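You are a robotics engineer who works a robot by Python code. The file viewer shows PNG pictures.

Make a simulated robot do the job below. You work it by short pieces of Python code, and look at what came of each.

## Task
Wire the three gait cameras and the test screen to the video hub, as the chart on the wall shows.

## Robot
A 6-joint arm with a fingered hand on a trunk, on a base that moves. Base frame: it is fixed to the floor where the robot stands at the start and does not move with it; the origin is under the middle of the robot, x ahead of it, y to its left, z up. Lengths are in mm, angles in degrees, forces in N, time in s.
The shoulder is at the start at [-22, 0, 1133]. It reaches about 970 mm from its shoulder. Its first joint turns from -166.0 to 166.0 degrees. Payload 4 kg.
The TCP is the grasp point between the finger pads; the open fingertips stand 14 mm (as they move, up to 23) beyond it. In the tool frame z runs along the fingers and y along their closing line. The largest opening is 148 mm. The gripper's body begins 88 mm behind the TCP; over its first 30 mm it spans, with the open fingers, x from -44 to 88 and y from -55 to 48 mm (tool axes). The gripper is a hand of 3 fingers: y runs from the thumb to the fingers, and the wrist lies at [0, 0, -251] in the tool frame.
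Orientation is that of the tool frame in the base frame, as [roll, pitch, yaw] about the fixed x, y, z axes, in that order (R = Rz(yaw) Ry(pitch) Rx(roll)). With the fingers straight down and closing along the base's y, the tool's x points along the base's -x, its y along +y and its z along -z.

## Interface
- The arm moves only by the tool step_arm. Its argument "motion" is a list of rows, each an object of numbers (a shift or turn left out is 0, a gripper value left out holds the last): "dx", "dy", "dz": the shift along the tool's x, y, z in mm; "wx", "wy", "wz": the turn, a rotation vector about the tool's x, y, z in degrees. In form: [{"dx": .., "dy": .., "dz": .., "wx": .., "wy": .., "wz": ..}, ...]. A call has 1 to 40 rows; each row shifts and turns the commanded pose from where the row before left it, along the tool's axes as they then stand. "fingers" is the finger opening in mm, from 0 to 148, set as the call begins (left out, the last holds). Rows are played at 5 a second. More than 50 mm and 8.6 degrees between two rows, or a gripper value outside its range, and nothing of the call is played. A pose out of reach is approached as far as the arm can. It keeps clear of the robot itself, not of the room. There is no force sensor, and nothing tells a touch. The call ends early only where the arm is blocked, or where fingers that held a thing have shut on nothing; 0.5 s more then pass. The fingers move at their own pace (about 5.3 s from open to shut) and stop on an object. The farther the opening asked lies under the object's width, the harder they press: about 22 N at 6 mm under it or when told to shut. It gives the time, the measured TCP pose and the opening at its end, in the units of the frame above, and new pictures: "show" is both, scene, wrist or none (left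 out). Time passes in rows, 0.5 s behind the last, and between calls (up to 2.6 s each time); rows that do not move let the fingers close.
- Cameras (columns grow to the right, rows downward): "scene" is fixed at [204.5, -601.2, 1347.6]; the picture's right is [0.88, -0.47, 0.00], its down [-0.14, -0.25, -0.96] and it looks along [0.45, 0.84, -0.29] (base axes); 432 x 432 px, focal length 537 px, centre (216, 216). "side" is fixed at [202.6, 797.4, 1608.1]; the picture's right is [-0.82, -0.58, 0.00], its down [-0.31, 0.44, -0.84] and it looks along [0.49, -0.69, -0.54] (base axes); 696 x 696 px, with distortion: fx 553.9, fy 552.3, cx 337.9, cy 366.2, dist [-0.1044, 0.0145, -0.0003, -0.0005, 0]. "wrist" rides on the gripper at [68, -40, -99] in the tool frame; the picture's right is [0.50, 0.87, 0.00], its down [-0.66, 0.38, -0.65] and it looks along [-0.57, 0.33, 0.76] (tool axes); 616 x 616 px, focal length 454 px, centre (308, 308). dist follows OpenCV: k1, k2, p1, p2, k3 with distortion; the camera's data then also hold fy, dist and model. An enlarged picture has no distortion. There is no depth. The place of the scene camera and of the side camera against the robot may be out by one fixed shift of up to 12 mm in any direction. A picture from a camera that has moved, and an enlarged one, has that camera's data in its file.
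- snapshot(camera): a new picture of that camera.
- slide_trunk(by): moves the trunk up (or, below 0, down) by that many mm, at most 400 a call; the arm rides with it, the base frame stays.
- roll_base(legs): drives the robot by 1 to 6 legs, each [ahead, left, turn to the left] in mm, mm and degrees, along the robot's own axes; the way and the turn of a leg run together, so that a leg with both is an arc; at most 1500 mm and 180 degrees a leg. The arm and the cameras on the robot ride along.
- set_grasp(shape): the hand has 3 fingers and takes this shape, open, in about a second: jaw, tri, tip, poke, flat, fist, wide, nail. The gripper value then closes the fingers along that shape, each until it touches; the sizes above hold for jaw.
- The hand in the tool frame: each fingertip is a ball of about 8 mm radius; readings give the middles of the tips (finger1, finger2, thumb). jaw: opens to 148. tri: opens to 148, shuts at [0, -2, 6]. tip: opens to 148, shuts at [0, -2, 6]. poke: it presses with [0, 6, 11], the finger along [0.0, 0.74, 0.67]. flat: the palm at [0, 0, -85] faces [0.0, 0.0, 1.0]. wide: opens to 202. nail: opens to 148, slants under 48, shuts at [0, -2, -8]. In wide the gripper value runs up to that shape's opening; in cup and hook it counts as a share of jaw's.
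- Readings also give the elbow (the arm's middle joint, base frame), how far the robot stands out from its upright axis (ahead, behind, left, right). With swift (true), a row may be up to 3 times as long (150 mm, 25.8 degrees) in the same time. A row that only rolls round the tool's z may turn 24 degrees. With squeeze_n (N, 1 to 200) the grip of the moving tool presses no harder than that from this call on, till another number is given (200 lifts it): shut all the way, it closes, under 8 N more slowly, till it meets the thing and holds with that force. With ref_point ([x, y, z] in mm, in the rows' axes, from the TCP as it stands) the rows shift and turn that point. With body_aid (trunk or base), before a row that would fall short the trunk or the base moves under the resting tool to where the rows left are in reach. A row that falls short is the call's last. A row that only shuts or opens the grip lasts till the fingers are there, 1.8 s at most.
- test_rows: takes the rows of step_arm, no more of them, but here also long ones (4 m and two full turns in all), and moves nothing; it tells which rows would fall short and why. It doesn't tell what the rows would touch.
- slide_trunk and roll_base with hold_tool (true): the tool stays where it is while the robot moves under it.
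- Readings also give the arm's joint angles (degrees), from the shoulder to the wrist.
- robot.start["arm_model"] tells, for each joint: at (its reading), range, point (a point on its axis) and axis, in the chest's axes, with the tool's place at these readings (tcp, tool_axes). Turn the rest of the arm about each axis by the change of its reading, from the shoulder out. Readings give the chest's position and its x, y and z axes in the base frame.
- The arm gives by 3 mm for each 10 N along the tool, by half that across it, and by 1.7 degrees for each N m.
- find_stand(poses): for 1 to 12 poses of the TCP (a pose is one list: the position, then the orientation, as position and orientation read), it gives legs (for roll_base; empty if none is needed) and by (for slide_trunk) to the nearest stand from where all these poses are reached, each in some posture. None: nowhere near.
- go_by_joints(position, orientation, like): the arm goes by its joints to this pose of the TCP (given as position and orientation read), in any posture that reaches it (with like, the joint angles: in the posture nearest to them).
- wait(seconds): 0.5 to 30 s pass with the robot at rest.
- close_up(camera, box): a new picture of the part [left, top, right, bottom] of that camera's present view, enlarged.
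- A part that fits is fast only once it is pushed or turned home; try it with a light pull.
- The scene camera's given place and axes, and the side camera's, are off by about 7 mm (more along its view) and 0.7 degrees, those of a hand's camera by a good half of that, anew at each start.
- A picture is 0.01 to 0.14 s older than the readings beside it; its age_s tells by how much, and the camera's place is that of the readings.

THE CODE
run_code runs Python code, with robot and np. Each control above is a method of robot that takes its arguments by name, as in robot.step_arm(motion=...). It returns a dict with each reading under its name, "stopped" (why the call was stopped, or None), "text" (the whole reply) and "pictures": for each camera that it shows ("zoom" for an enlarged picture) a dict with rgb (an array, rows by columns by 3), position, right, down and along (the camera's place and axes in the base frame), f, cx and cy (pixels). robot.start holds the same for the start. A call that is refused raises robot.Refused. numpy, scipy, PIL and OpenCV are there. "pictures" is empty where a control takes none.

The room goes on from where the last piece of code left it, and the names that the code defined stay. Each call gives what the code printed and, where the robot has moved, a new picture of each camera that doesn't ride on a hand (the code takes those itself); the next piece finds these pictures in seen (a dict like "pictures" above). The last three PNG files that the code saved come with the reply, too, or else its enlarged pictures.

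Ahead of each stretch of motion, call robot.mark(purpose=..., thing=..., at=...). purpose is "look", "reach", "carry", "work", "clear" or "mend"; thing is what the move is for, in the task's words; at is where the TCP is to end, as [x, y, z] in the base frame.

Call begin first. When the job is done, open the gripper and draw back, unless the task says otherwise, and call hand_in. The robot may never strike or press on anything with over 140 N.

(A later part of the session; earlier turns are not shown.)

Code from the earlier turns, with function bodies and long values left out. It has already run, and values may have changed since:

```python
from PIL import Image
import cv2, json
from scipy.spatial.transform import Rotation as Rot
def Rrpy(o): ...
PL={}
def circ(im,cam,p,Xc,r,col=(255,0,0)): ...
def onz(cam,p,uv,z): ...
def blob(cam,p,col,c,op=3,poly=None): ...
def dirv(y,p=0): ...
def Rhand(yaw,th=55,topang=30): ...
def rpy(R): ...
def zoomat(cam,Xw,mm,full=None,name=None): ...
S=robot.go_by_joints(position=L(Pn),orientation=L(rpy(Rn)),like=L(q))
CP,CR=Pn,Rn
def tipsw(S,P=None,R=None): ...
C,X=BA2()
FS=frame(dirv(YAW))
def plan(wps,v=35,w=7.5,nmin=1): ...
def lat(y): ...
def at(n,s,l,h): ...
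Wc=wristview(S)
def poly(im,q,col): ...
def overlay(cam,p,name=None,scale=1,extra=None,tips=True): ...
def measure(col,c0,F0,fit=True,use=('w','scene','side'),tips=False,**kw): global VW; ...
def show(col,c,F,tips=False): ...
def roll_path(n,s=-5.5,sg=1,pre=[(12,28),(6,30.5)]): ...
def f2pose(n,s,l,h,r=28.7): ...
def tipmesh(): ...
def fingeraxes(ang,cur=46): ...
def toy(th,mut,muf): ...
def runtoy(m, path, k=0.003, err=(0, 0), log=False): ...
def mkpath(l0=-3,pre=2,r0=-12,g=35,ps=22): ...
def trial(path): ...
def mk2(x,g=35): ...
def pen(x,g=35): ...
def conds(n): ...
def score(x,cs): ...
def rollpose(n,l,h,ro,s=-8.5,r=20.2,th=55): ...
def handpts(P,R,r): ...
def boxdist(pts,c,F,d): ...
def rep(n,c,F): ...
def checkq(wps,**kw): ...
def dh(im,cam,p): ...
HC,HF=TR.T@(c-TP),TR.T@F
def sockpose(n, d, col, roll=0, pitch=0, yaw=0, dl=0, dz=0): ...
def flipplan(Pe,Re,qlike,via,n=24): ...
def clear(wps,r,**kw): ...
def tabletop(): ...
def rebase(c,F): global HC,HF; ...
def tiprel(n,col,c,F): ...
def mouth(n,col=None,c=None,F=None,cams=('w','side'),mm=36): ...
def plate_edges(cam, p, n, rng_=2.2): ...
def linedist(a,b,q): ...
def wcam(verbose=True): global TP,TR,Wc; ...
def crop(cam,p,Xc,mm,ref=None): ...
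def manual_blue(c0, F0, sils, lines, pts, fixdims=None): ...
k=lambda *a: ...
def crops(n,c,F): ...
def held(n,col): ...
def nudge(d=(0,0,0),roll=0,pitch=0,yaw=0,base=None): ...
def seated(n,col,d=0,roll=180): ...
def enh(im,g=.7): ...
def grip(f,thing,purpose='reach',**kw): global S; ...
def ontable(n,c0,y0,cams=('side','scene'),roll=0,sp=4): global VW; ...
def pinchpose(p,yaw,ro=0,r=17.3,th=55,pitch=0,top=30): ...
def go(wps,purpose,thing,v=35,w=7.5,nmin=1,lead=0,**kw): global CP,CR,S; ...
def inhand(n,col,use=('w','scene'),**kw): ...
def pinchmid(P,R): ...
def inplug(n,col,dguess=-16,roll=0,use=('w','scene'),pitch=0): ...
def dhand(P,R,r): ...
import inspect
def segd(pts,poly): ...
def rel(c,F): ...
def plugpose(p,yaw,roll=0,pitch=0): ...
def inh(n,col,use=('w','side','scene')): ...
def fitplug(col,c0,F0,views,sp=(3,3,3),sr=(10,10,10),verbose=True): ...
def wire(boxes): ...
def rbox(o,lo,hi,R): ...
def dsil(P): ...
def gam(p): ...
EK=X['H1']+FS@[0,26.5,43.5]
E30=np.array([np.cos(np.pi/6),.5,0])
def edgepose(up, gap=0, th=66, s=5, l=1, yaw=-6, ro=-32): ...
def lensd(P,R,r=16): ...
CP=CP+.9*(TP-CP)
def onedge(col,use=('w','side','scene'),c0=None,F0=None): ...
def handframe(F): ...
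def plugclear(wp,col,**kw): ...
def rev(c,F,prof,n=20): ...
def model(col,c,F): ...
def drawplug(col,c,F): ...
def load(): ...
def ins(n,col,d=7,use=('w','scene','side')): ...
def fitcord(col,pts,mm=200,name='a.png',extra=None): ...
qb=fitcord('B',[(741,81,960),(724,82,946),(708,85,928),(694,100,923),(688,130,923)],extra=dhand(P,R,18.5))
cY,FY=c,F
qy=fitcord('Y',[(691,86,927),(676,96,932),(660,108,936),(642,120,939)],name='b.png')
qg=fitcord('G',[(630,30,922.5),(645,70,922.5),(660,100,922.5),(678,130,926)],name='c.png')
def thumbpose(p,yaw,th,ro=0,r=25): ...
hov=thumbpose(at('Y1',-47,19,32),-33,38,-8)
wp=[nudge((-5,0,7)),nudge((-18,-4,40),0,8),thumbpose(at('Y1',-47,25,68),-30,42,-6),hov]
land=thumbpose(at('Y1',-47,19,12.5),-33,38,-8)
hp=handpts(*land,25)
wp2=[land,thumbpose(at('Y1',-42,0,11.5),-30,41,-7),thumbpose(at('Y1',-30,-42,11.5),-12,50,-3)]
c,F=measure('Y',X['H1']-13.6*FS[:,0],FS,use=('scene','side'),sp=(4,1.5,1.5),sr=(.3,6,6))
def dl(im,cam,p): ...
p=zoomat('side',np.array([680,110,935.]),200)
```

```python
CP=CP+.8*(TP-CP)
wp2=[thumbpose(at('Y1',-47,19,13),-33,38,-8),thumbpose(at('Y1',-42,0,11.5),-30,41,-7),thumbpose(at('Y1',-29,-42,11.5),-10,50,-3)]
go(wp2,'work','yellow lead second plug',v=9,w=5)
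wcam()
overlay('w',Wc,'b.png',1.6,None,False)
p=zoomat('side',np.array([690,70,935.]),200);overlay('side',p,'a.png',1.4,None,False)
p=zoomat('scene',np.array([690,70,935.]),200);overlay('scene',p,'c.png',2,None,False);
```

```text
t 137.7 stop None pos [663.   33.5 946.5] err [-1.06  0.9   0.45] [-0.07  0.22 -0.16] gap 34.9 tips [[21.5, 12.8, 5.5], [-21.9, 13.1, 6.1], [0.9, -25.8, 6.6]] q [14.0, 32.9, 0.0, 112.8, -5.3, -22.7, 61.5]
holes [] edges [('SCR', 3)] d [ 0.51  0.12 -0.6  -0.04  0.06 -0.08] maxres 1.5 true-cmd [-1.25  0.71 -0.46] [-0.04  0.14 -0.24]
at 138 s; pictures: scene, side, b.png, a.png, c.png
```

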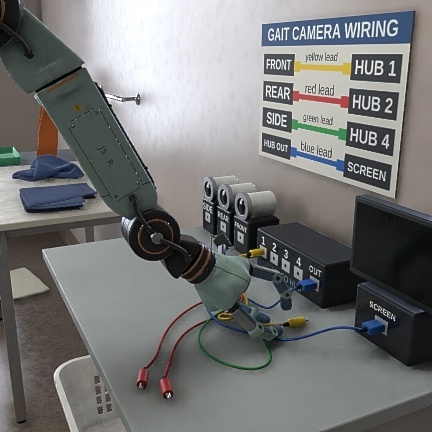

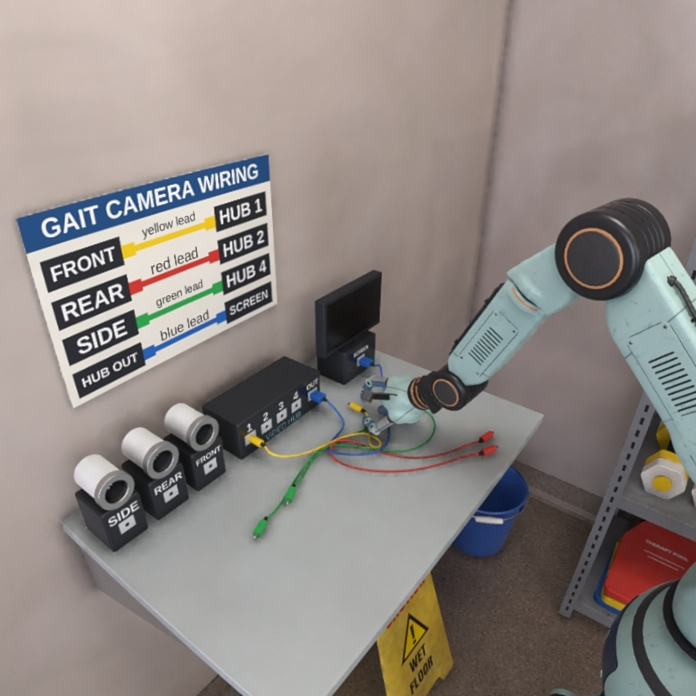

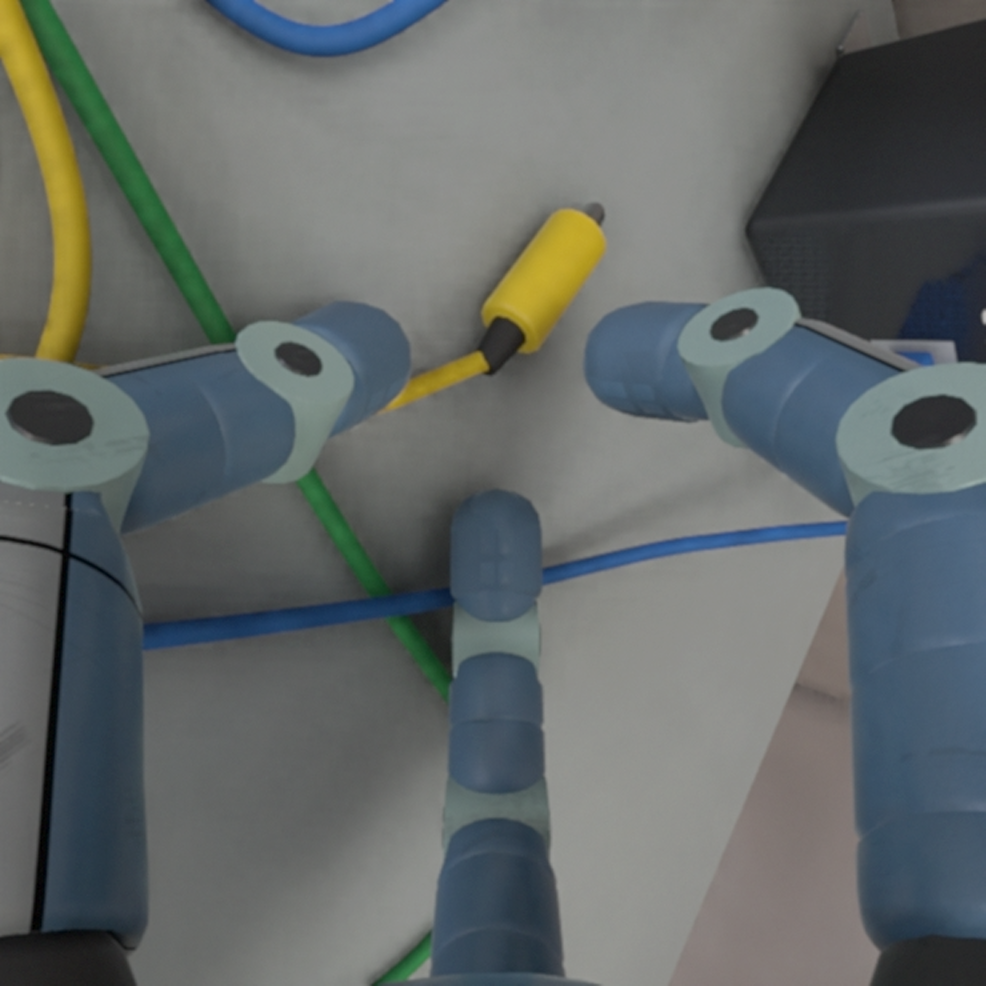

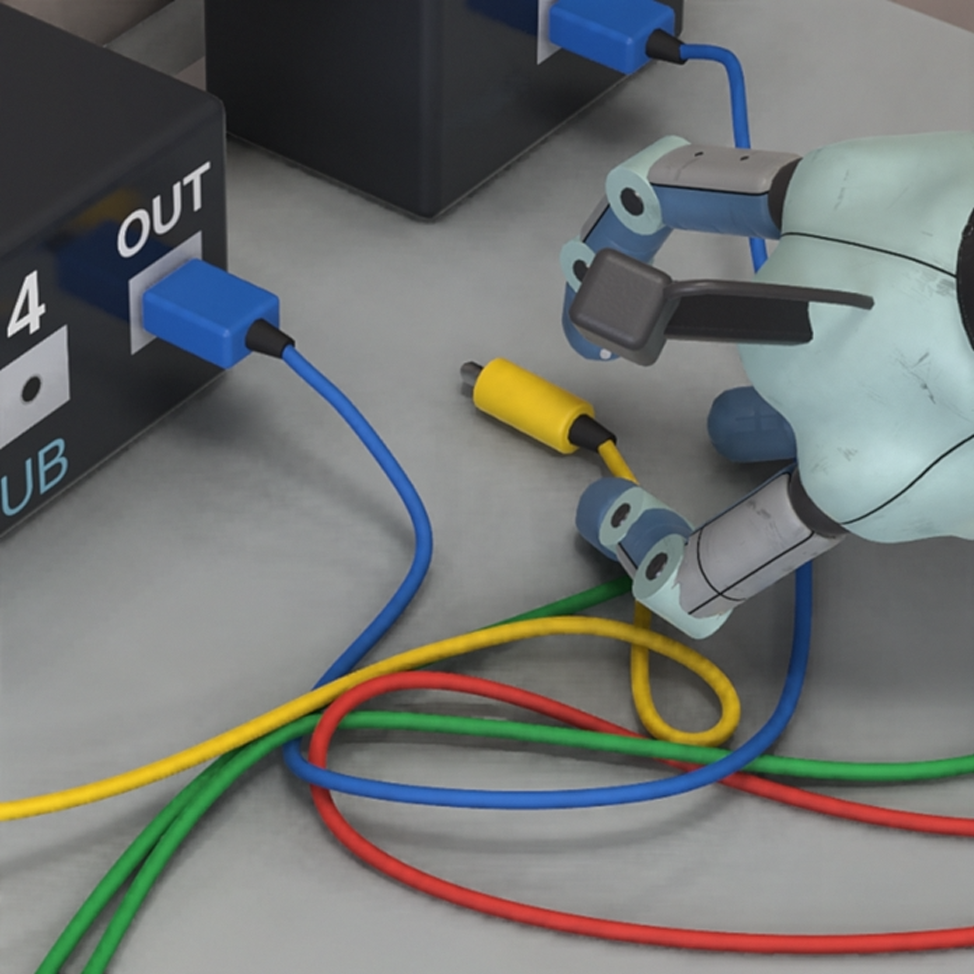

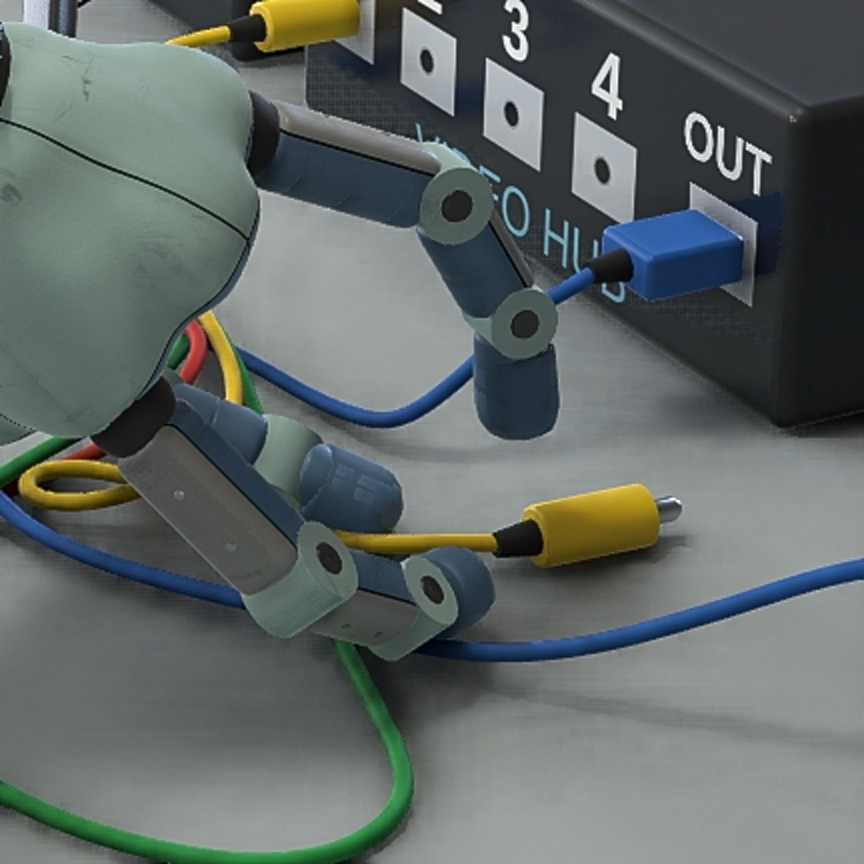

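```python
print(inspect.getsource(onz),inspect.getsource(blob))
c,F=ontable('Y1',(708,33),-4,cams=('scene','side','w'),sp=8)
c,F=ontable('Y1',c,PL['Y1'][1],cams=('scene','side','w'))
ER=X['OUT']+FS@[0,-26.5,43.5]
BX=[(X['OUT'],(0,-26.5,-40),(100,60,43.5)),(X['SCR'],(0,-55,-40),(80,55,43.5)),(X['SCR'],(10,-90,43.5),(35,90,170))]
K=X['OUT']+FS@[20,-70,50]
ims=[cv2.resize(overlay(cam,gam(zoomat(cam,K,300)),None,s,wire(BX),False),(900,900)) for cam,s in(('scene',2),('side',1.3))]
Image.fromarray(np.hstack(ims)).save('a.png')
HB=rbox(X['OUT'],(0.3,-26.5,-40),(100,60,43.5),4.5)
ims=[cv2.resize(overlay(cam,gam(zoomat(cam,X['OUT']+FS@k,140)),None,s,dsil(HB),False),(900,900)) for cam,s,k in(('scene',2,[45,-24,0]),('side',1.3,[40,-24,20]))]
Image.fromarray(np.hstack(ims)).save('b.png')
```

```text
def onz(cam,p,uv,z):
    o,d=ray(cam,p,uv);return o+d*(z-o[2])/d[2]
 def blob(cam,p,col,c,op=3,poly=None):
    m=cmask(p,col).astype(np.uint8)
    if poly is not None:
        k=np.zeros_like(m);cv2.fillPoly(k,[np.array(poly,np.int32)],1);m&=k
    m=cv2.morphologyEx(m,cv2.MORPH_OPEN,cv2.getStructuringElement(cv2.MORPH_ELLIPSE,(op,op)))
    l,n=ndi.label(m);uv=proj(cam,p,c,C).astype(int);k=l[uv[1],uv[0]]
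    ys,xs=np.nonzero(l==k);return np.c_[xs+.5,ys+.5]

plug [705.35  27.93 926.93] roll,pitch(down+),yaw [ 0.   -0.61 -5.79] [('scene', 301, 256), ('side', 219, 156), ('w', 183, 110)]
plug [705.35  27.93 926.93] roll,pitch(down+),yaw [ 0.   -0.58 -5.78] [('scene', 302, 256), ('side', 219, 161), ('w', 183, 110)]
at 138 s; pictures: m.png, a.png, b.png
```

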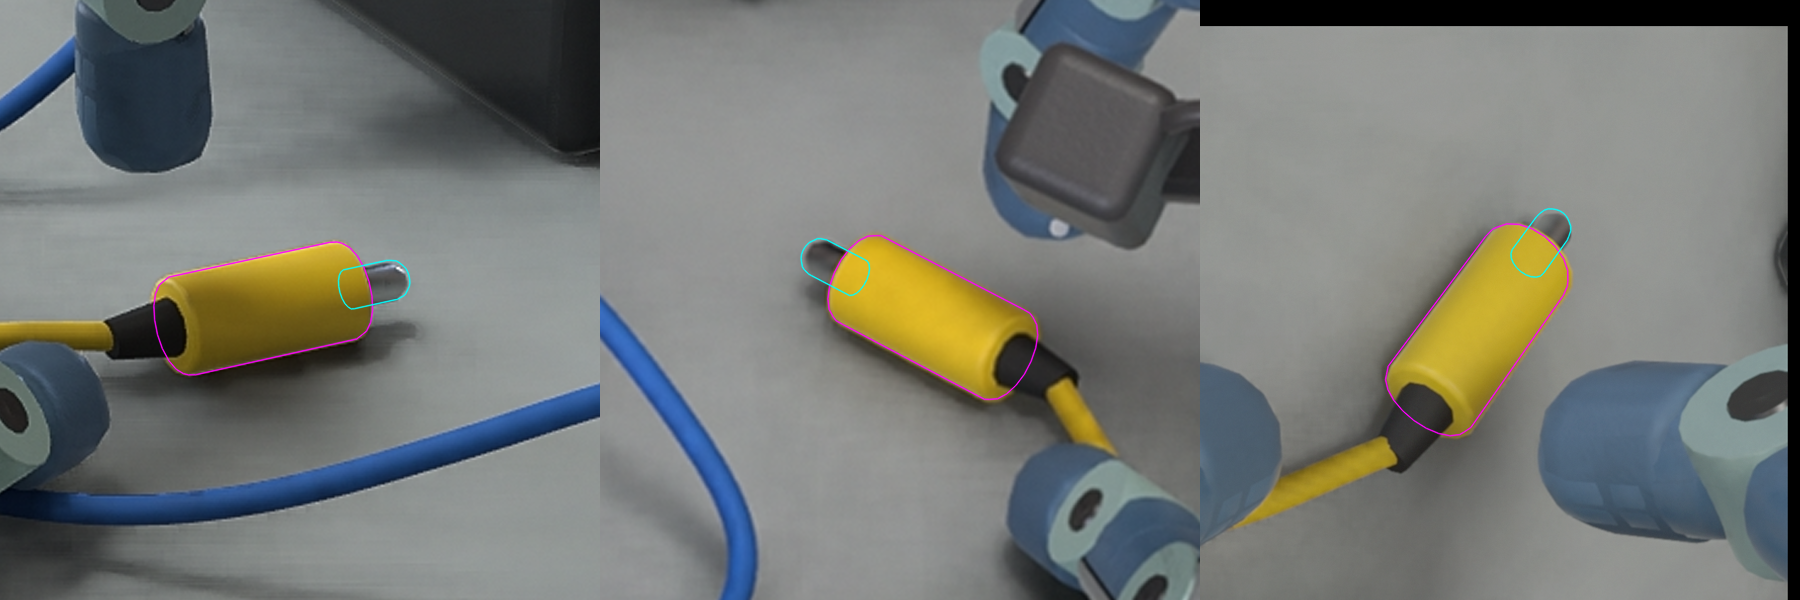

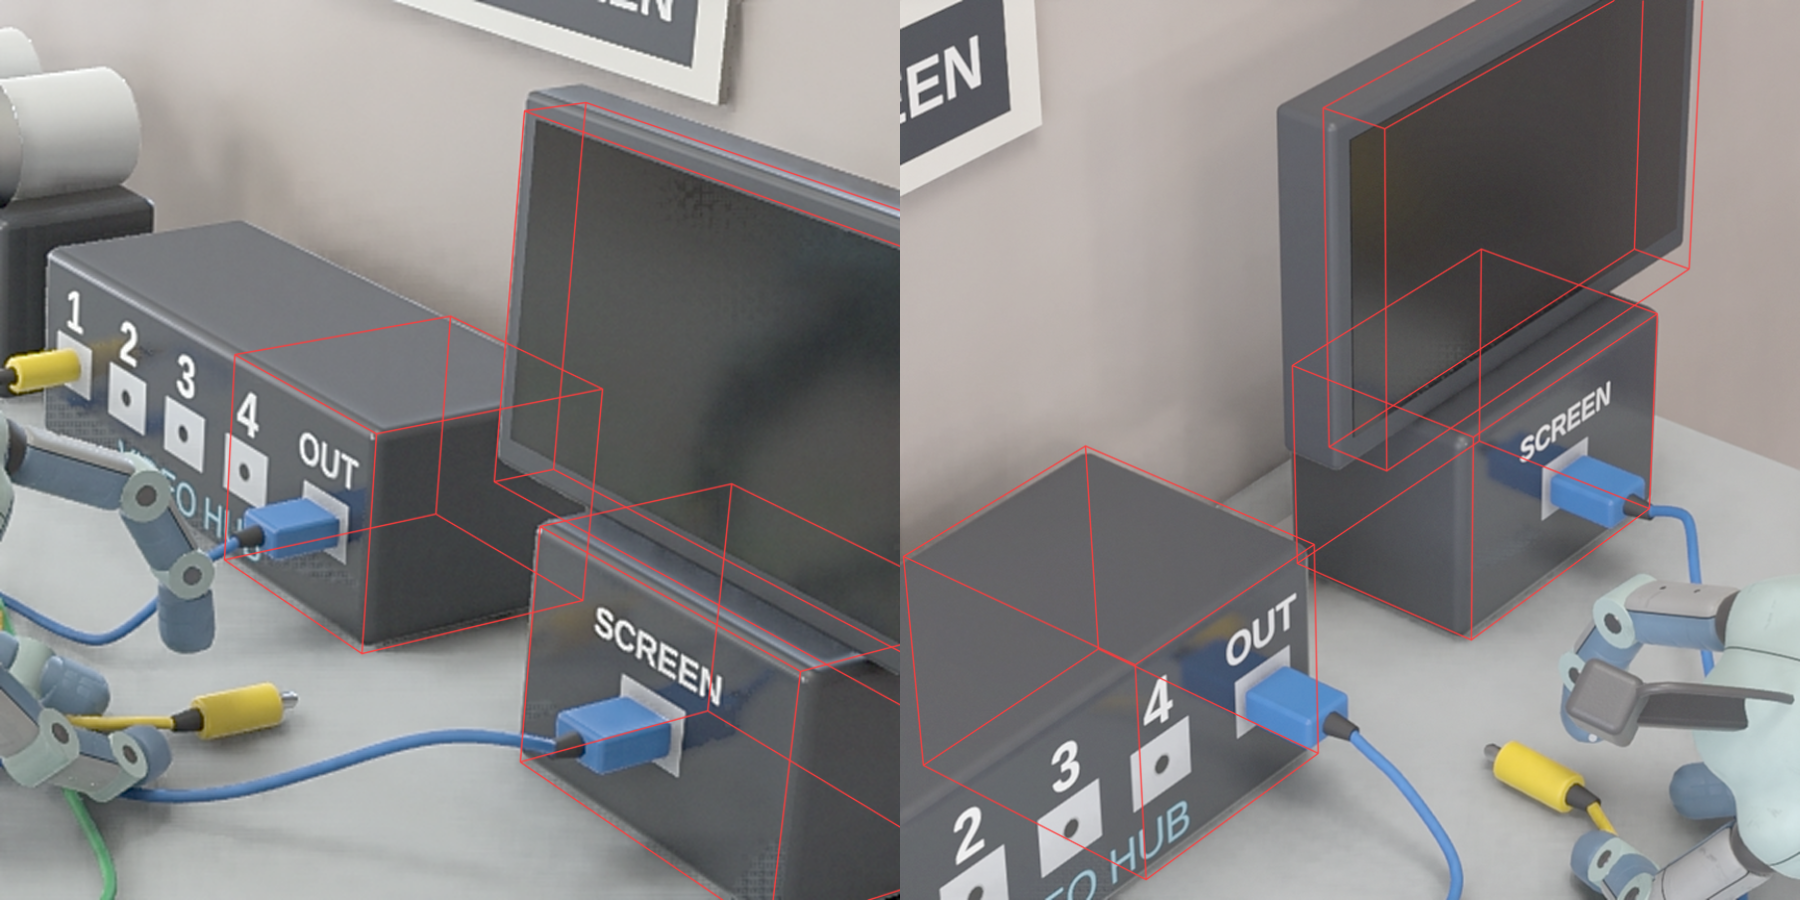

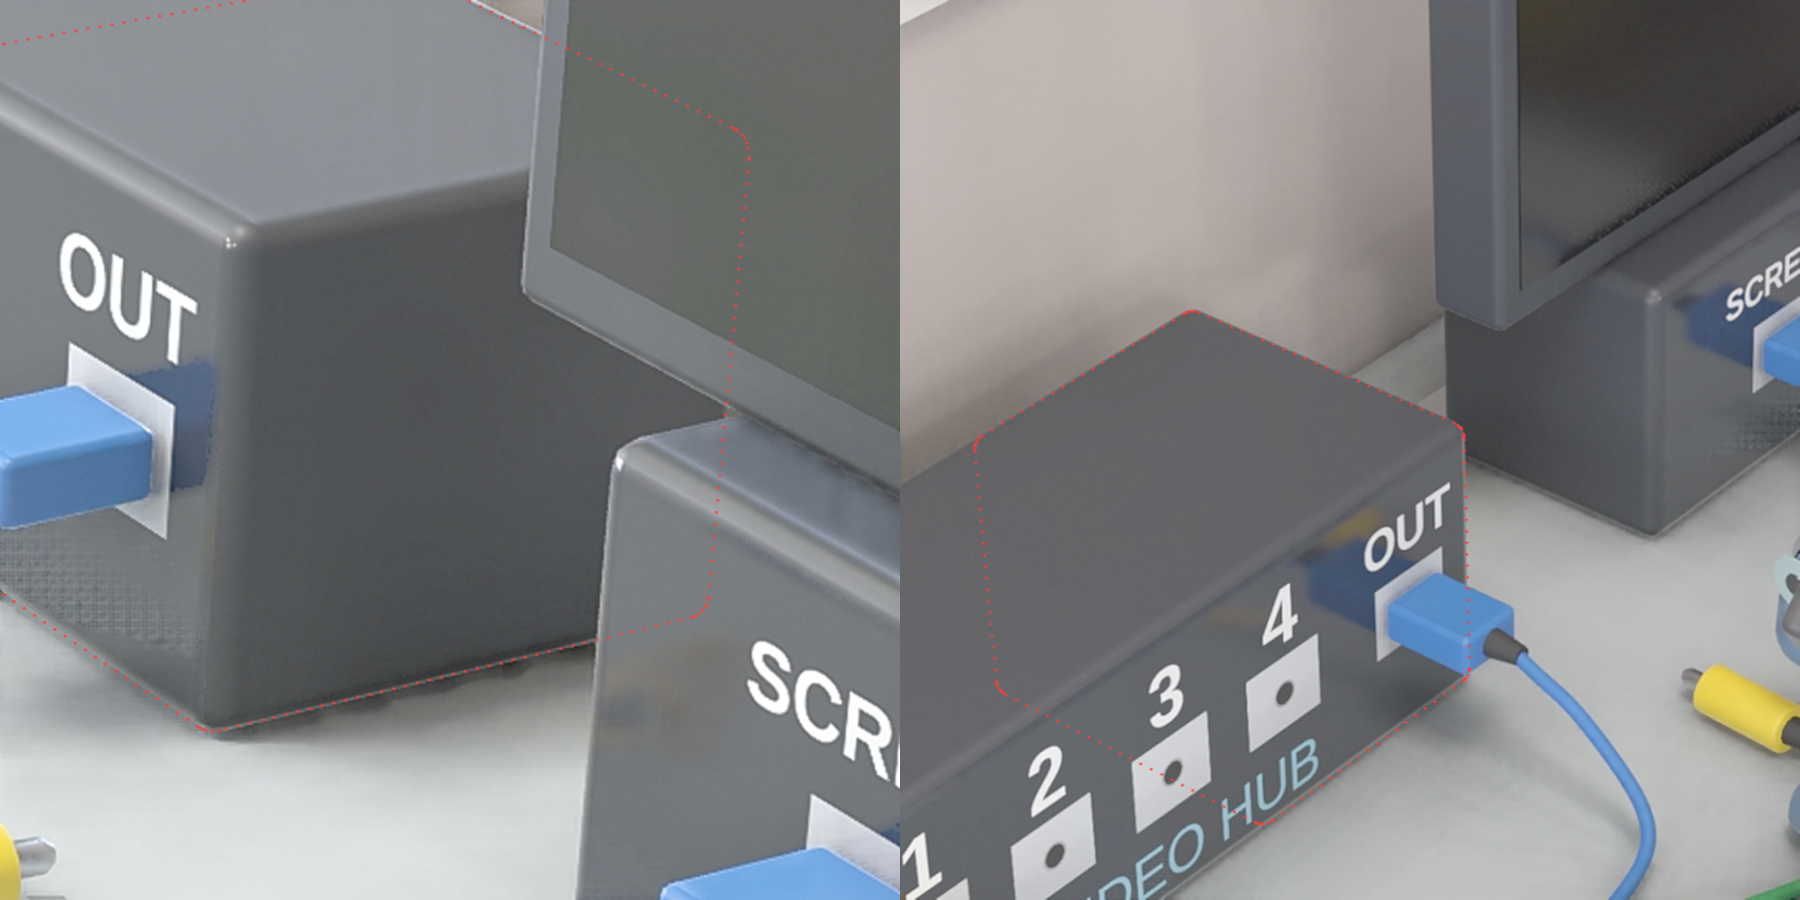

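```python
EDGE={1:EK.copy(),-1:ER.copy()};SG=-1
def edgepose(up,gap=0,th=66,s=5,l=1,yaw=-6,ro=-32):
    Fh=FS@Rrpy([ro*SG,0,yaw*SG]);R=Fh@Rhand(0,th,30)
    return EDGE[SG]+FS@[s,l*SG,7+gap]+up*Fh[:,2]-R@(-E30*8+[0,0,5.3]),R
def onedge(col,use=('w','side','scene'),c0=None,F0=None):
    c,F=measure(col,CP+CR@HC if c0 is None else c0,CR@HF if F0 is None else F0,use=use,sp=(3,3,3),sr=(.3,12,12),tips=True);F=handframe(F);rel(c,F)
    m=pinchmid(TP,TR);a=c+F[:,0]*((m-c)@F[:,0])
    print('axis at pinch vs edge',(a-EDGE[SG])@FS,'angles',np.array(rpy(FS.T@F)),'tips vs edge',[np.round((t-EDGE[SG])@FS,1) for t in tipsw(S,TP,TR)],'theta',90-np.degrees(np.arctan2(F[:,0]@TR@E30,F[:,0]@TR[:,2])).round(1));return c,F,a
CP=CP+.6*(TP-CP);yw=PL['Y1'][1]
go([pinchpose(at('Y1',-24,0,17),yw,r=16.5,th=51),pinchpose(at('Y1',-10,0,15),yw,r=16.5,th=52),pinchpose(at('Y1',-8,0,9.6),yw,r=16.5,th=52)],'reach','yellow lead second plug',v=9,fingers=23)
wcam();c,F=ontable('Y1',PL['Y1'][0],yw,cams=('w','side','scene'));rel(c,F)
```

```text
t 139.5 stop None pos [696.5  28.5 941.2] err [-1.24 -0.2   1.4 ] [-0.07  0.11  0.03] gap 22.4 tips [[17.0, 9.8, 6.1], [-15.7, 8.6, 6.2], [0.0, -19.2, 6.5]] q [16.4, 37.2, 0.0, 105.8, -24.4, -23.5, 77.6]
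holes [] edges [] d [-0.15  0.15 -0.19 -0.03  0.01  0.01] maxres 0.4 true-cmd [-0.98 -0.32  1.36] [-0.04  0.13  0.04]
plug [706.92  22.68 926.99] roll,pitch(down+),yaw [ -0.     0.06 -20.62] [('w', 178, 122), ('side', 218, 93), ('scene', 298, 174)]
tips on plug [array([ 4.8,  6.1, 25.8]), array([ -8.4, -13.3,   3. ]), array([-16.6,  17.6,   2.6])] h [32.8, 10.0, 9.6] r [19.6 17.9 19.2]
at 140 s; pictures: scene, side, m.png
```

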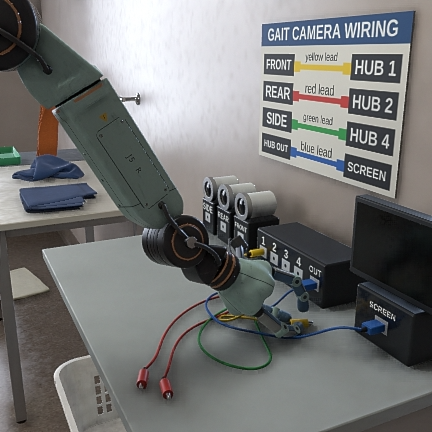

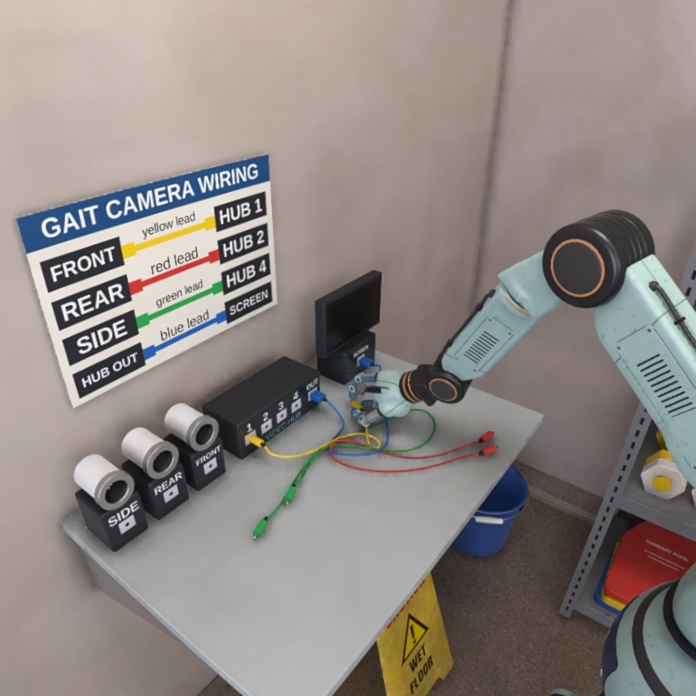

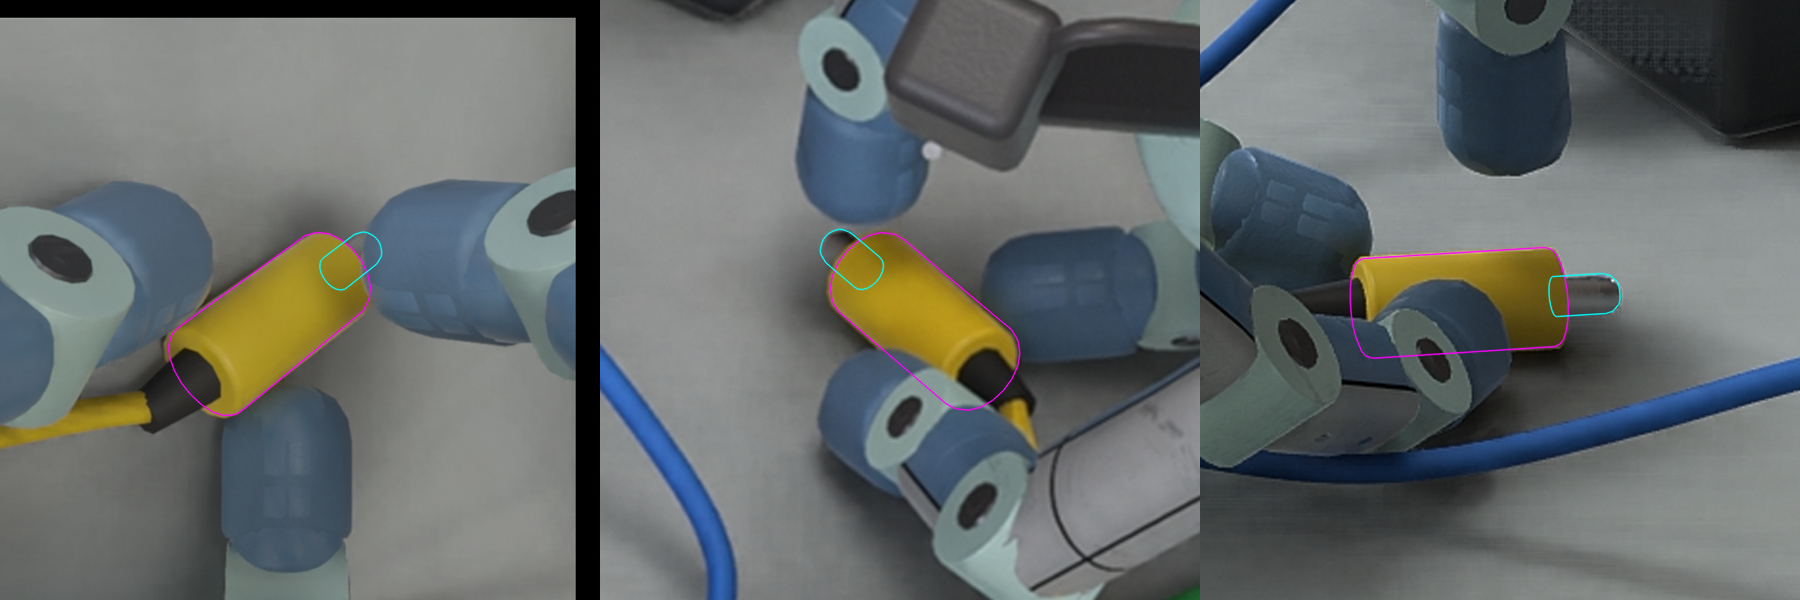

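```python
CP=CP+.8*(TP-CP)*[1,1,.6];yw=PL['Y1'][1]
wp=[pinchpose(at('Y1',-7.5,2,9.6),yw+1,r=16.5,th=52)];checkq(wp,w=5)
go(wp,'reach','yellow lead second plug',w=5)
wcam();c,F=ontable('Y1',PL['Y1'][0],yw,cams=('w','side','scene'));rel(c,F)
t_=[F.T@(t-c) for t in tipsw(S,TP,TR)]
if abs(t_[1][0]-t_[2][0])<3.5 and -11<t_[1][0]<-5:
    grip(13,'yellow lead second plug',squeeze_n=4.5)
    c,F=measure('Y',c,F,use=('w','side','scene'),sp=(2,2,1),sr=(.3,5,5),tips=True);rel(c,F)
```

```text
n 4 q end [ 11.  38. 105.  17. -22.  51.] min [ 11.  37. 105. -19. -23.  51.] max [ 16.  38. 106.  17. -22.  74.] min|J6| 22.0
t 140.8 stop None pos [701.4  27.  939.6] err [ 0.46 -0.08 -0.2 ] [0.27 0.15 0.15] gap 21.7 tips [[17.0, 9.8, 6.1], [-17.0, 9.6, 5.4], [0.5, -17.9, 6.2]] q [11.0, 37.4, 0.0, 105.2, 15.9, -21.7, 51.8]
holes [] edges [('SCR', 3)] d [ 0.03 -0.19 -0.1   0.03 -0.03 -0.06] maxres 0.4 true-cmd [ 0.36 -0.16 -0.27] [0.24 0.11 0.12]
plug [707.22  22.93 927.06] roll,pitch(down+),yaw [ -0.     0.38 -21.98] [('w', 172, 131), ('side', 200, 123), ('scene', 286, 179)]
tips on plug [array([ 9.8,  2.2, 24.2]), array([ -8.2, -15.4,   1.2]), array([-8.1, 17.2,  1.9])] h [31.2, 8.3, 9.0] r [19.6 19.5 17.9]
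t 141.4 stop None pos [700.8  26.5 939.9] err [-0.14 -0.58  0.1 ] [0.27 0.15 0.15] gap 17.8 tips [[10.2, 6.5, 2.3], [-11.6, 8.2, 5.5], [0.3, -15.5, 5.0]] q [11.0, 37.5, 0.0, 105.1, 15.9, -21.8, 51.8]
holes [] edges [('SCR', 15)] d [-0.2  -0.29  0.31  0.05 -0.11 -0.02] maxres 1.5 true-cmd [ 0.18 -0.13 -0.81] [0.34 0.18 0.22]
plug [708.58  23.99 927.84] roll,pitch(down+),yaw [  0.13   3.46 -18.01] [('w', 191, 59), ('scene', 287, 174), ('side', 197, 35)]
tips on plug [array([ 0.1, -0.3, 19.2]), array([ -7.9, -12.4,   2.6]), array([-8.5, 14.1,  1.7])] h [27.0, 10.8, 10.1] r [12.1 14.2 15.5]
at 141 s; pictures: scene, side, m.png
```

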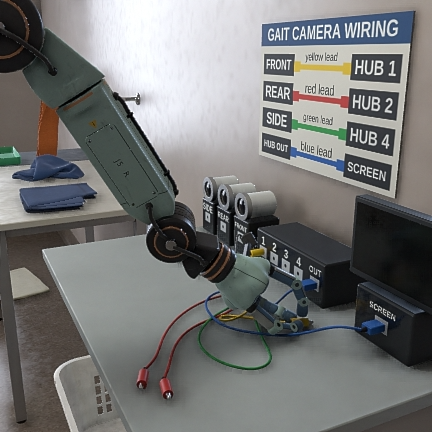

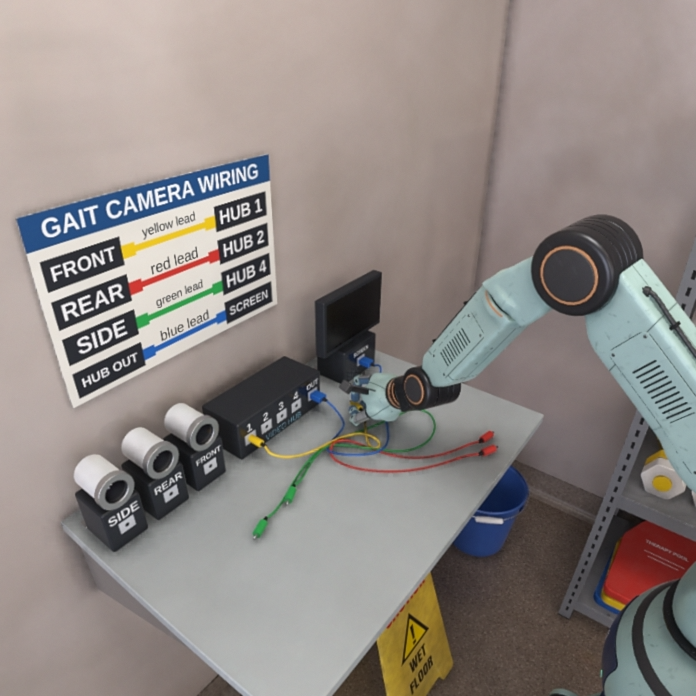

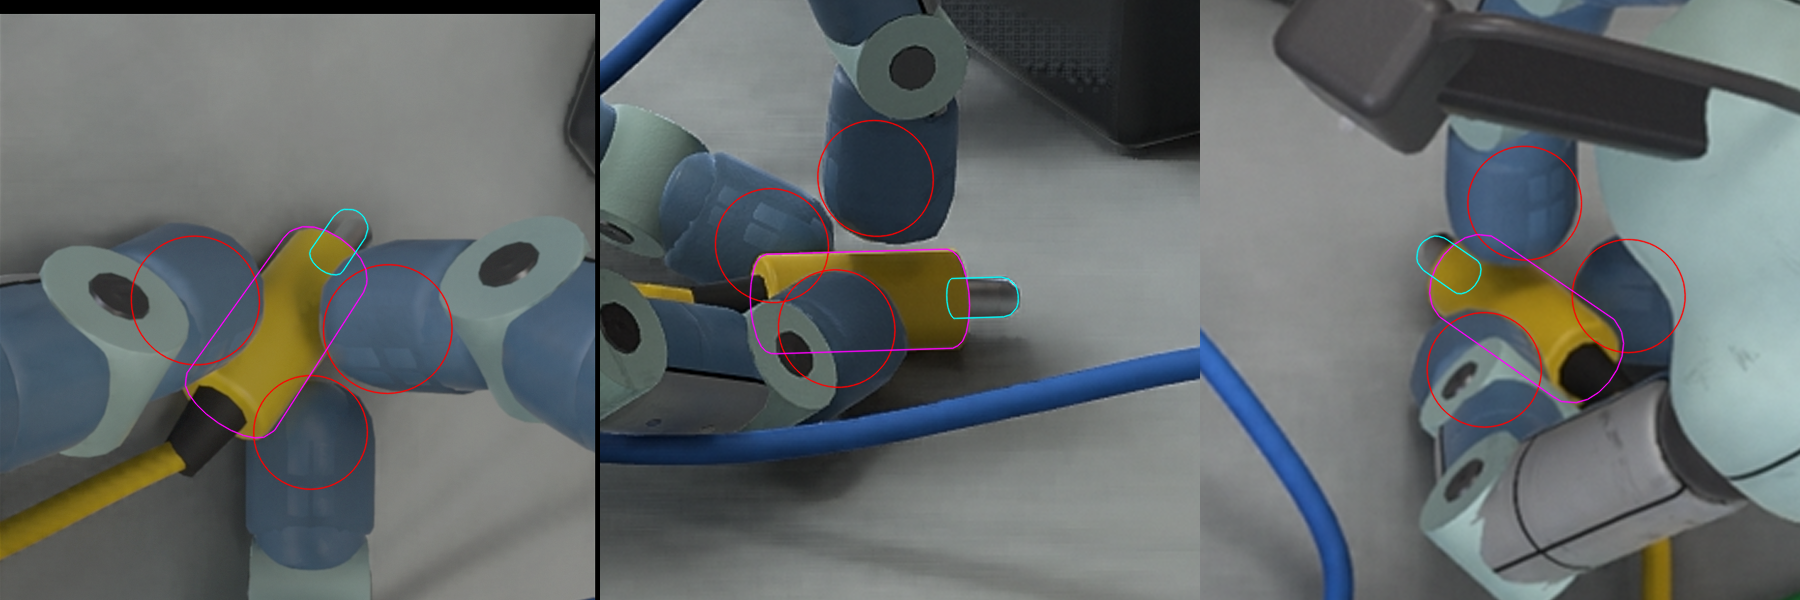

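```python
hubc=(EDGE[1]+EDGE[-1])/2+FS@[50,0,-41.75];HD=(100,229,83.5)
monc=X['SCR']+FS@[33,0,108]
def plugclear(wp,col,r=15,**kw):
    o=plan(wp,**kw)[0]
    a=[float(round(boxdist(np.r_[model(col,P+R@HC+9*(R@HF)[:,0],R@HF),model(col,P+R@HC,R@HF)],hubc,FS,HD),1)) for P,R in o]
    hp=[handpts(P,R,r) for P,R in o];b=[float(round(boxdist(h,hubc,FS,HD),1)) for h in hp];m=min(boxdist(h,monc,FS,(26,206,130)) for h in hp);l=min(lensd(P,R) for P,R in o)
    print('plug-hub',a,'\nfinger-hub',b,'lens',l,'monitor',round(m,1));return min(a)>1 and m>13 and l>13
rebase(c,handframe(F))
wp2=[(CP+[3,2,24],CR),pinchpose((738,46,1008),-5,ro=22,r=16.5,th=60),edgepose(3,12,64,-10,yaw=-4),edgepose(3,6,yaw=-4)]
checkq(wp2,v=20,w=6);assert plugclear(wp2,'Y',v=20,w=6)
go(wp2,'carry','yellow lead second plug',v=20,w=6)
c,F,a=onedge('Y')
```

```text
n 12 q end [ 21.  43.  89. -57. -42. 132.] min [ 11.  33.  89. -61. -42.  48.] max [ 22.  43. 105.  19. -18. 135.] min|J6| 18.0
plug-hub [54.0, 52.6, 49.1, 42.9, 34.7, 25.3, 15.4, 7.3, 11.7, 13.8, 8.6, 6.6] 
finger-hub [70.4, 69.0, 65.6, 60.7, 54.4, 47.7, 42.5, 38.3, 29.6, 21.1, 17.3, 16.3] lens 249.1 monitor 17.3
t 144.3 stop None pos [ 782.7   43.1 1025. ] err [ 1.05 -1.46 -2.08] [ 0.17 -0.12 -0.16] gap 16.9 tips [[10.3, 5.2, 3.4], [-11.6, 8.2, 5.5], [0.3, -15.5, 5.0]] q [21.2, 42.9, 0.0, 89.6, -56.6, -42.3, 131.8]
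holes [] edges [('H4', 11), ('OUT', 9), ('SCR', 5)] d [-0.12 -0.8  -0.06  0.03  0.01  0.06] maxres 1.3 true-cmd [ 0.5  -1.62 -2.25] [ 0.21 -0.18 -0.19]
plug [ 792.87   47.59 1017.81] roll,pitch(down+),yaw [ 33.99 -13.15  -6.19] [('w', 182, 77), ('scene', 281, 115), ('side', 110, 49)]
tips on plug [array([ 1.6,  0.8, 17.6]), array([ -7.9, -12.8,   2.8]), array([-8.9, 13.7,  1.8])] h [112.9, 91.5, 104.6] r [11.5 14.2 15.5]
axis at pinch vs edge [ 6.76 -3.66 12.39] angles [ 33.31 -13.15  -3.62] tips vs edge [array([ 12.5, -13.1,  29.4]), array([  7.5, -15.9,   8. ]), array([ 4.9,  7. , 21. ])] theta 51.1
at 144 s; pictures: scene, side, m.png
```

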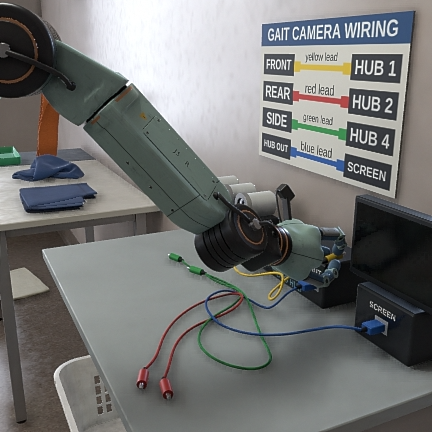

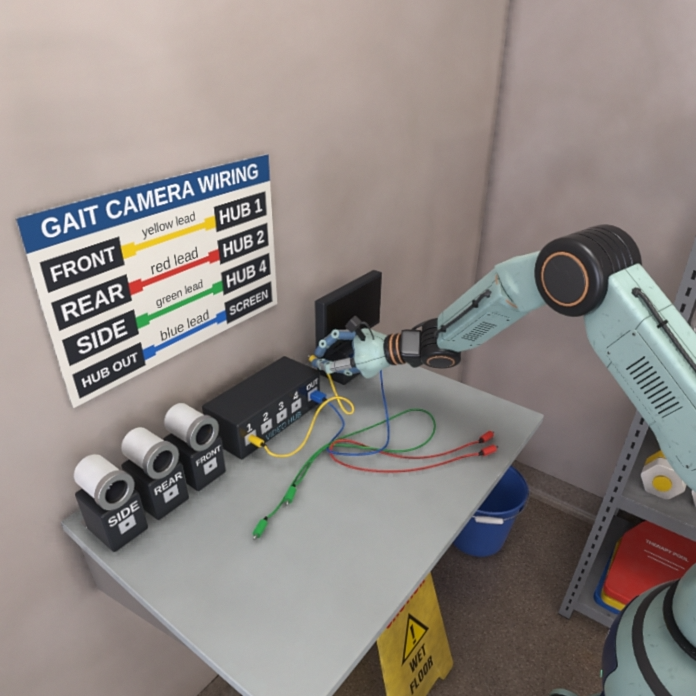

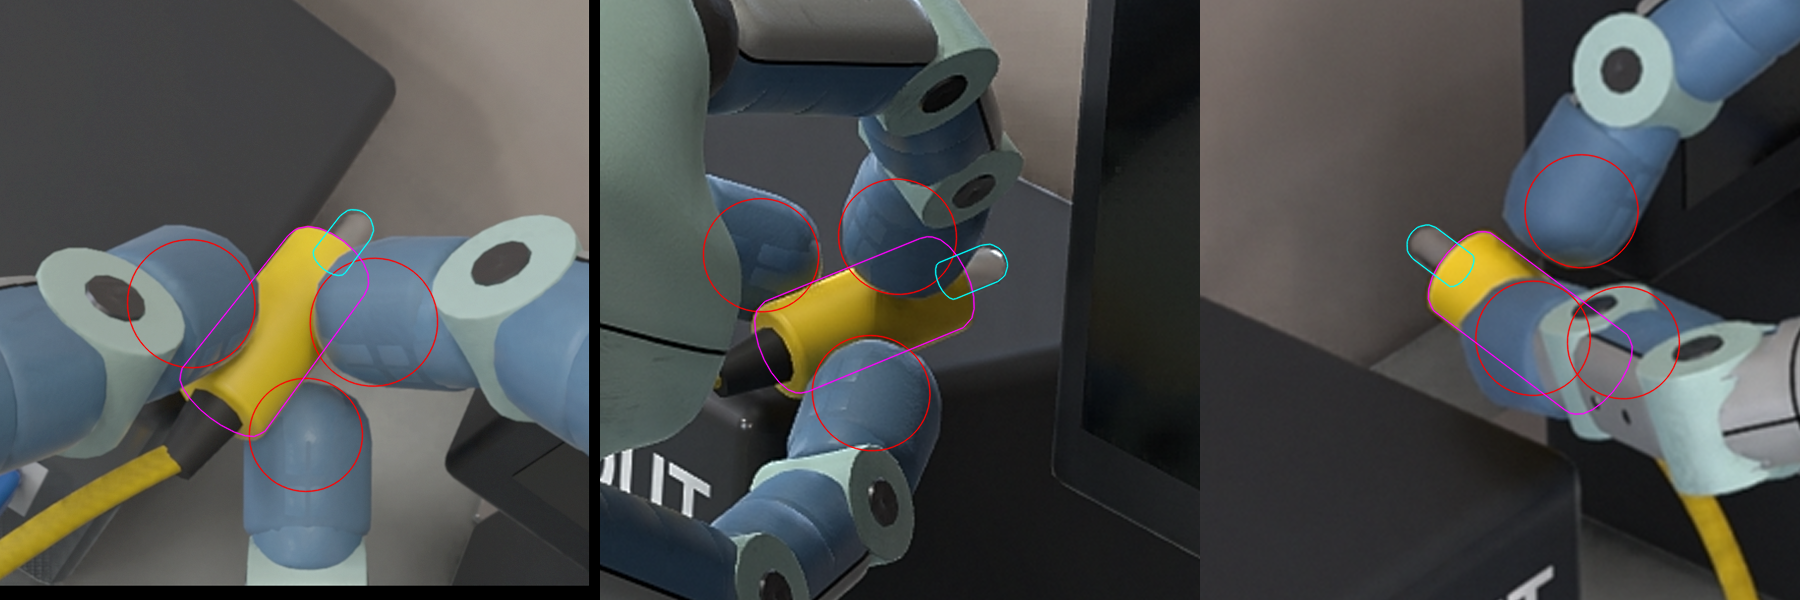

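```python
def regrip(col,thing,a,yaw=-4):
    global c,F
    Fh=FS@Rrpy([-32*SG,0,yaw*SG])
    go([(CP+EDGE[SG]+FS@[6,0,6.8]-a,CR)],'carry',thing,v=4)
    go([(CP-9.3*Fh[:,2]-.5*SG*Fh[:,1],CR)],'reach',thing,v=4,fingers=17.5)
    F0=FS@Rrpy([-32*SG,0,-3*SG]);c,F,a=onedge(col,c0=EDGE[SG]+FS@[6,0,7]+9*F0[:,0],F0=F0)
    t_=np.array([F.T@(t-c) for t in tipsw(S,TP,TR)])
    if t_[1:,2].mean()<-3 and -13<t_[1:,0].mean()<-5:
        grip(6,thing,squeeze_n=22);c,F,a=onedge(col,c0=c,F0=F);return True
regrip('Y','yellow lead second plug',a)
```

```text
t 145.0 stop None pos [ 781.9   47.4 1021.3] err [ 0.85 -0.85 -0.19] [ 0.11 -0.22 -0.04] gap 16.8 tips [[10.3, 5.2, 3.4], [-12.1, 9.0, 5.6], [0.3, -15.5, 5.0]] q [20.8, 43.2, 0.0, 89.8, -55.6, -42.4, 130.8]
t 146.3 stop None pos [ 783.5   52.2 1014. ] err [ 2.58 -1.4   0.13] [ 0.14 -0.22 -0.05] gap 17.9 tips [[12.3, 6.1, 3.8], [-12.1, 9.0, 5.6], [0.0, -15.4, 5.0]] q [20.2, 43.8, 0.0, 90.2, -54.0, -42.6, 129.2]
holes [] edges [('H4', 18), ('OUT', 8), ('SCR', 4)] d [ 0.13  0.36 -0.89 -0.12  0.02  0.02] maxres 2.2 true-cmd [ 1.72 -1.05 -1.19] [ 0.12 -0.21 -0.27]
plug [ 795.21   55.81 1010.8 ] roll,pitch(down+),yaw [32.01  0.44  1.76] [('w', 197, 92), ('scene', 294, 143), ('side', 202, 73)]
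tips on plug [array([-3.8, -0.7, 14.1]), array([ -9.9, -15.3,  -4.7]), array([-11.1,  11.9,  -6. ])] h [102.5, 78.8, 92.1] r [13.7 15.1 15.4]
axis at pinch vs edge [6.45 3.36 7.37] angles [32.02  0.44  4.33] tips vs edge [array([13.8, -4.2, 19. ]), array([ 7.7, -7.1, -4.7]), array([ 4.9, 16.5,  8.6])] theta 66.9
t 147.2 stop None pos [ 783.8   52.  1013.5] err [ 2.88 -1.6  -0.37] [ 0.08 -0.42 -0.34] gap 16.8 tips [[10.2, 5.6, 4.1], [-7.9, 7.6, 3.0], [0.3, -12.7, 3.9]] q [20.2, 43.8, 0.0, 90.2, -53.8, -42.7, 129.1]
holes [] edges [('H4', 18), ('OUT', 9), ('SCR', 5)] d [-0.07  0.38 -0.9  -0.12  0.06  0.04] maxres 1.5 true-cmd [ 2.16 -1.57 -1.07] [ 0.1  -0.36 -0.39]
plug [ 794.67   55.16 1011.15] roll,pitch(down+),yaw [32.07  1.06  5.44] [('w', 203, 80), ('scene', 289, 92), ('side', 201, 76)]
tips on plug [array([-3.9, -0.9, 11.8]), array([-10.7, -11.6,  -1.4]), array([-9.8, 10. , -5. ])] h [100.6, 83.8, 92.7] r [11.6 11.  12.7]
axis at pinch vs edge [6.3  2.05 7.84] angles [33.2   1.06  8.01] tips vs edge [array([13.7, -4.2, 17.1]), array([ 7. , -6.9,  0.3]), array([ 5.2, 13.1,  9.2])] theta 69.6
at 147 s; pictures: scene, side, m.png
```

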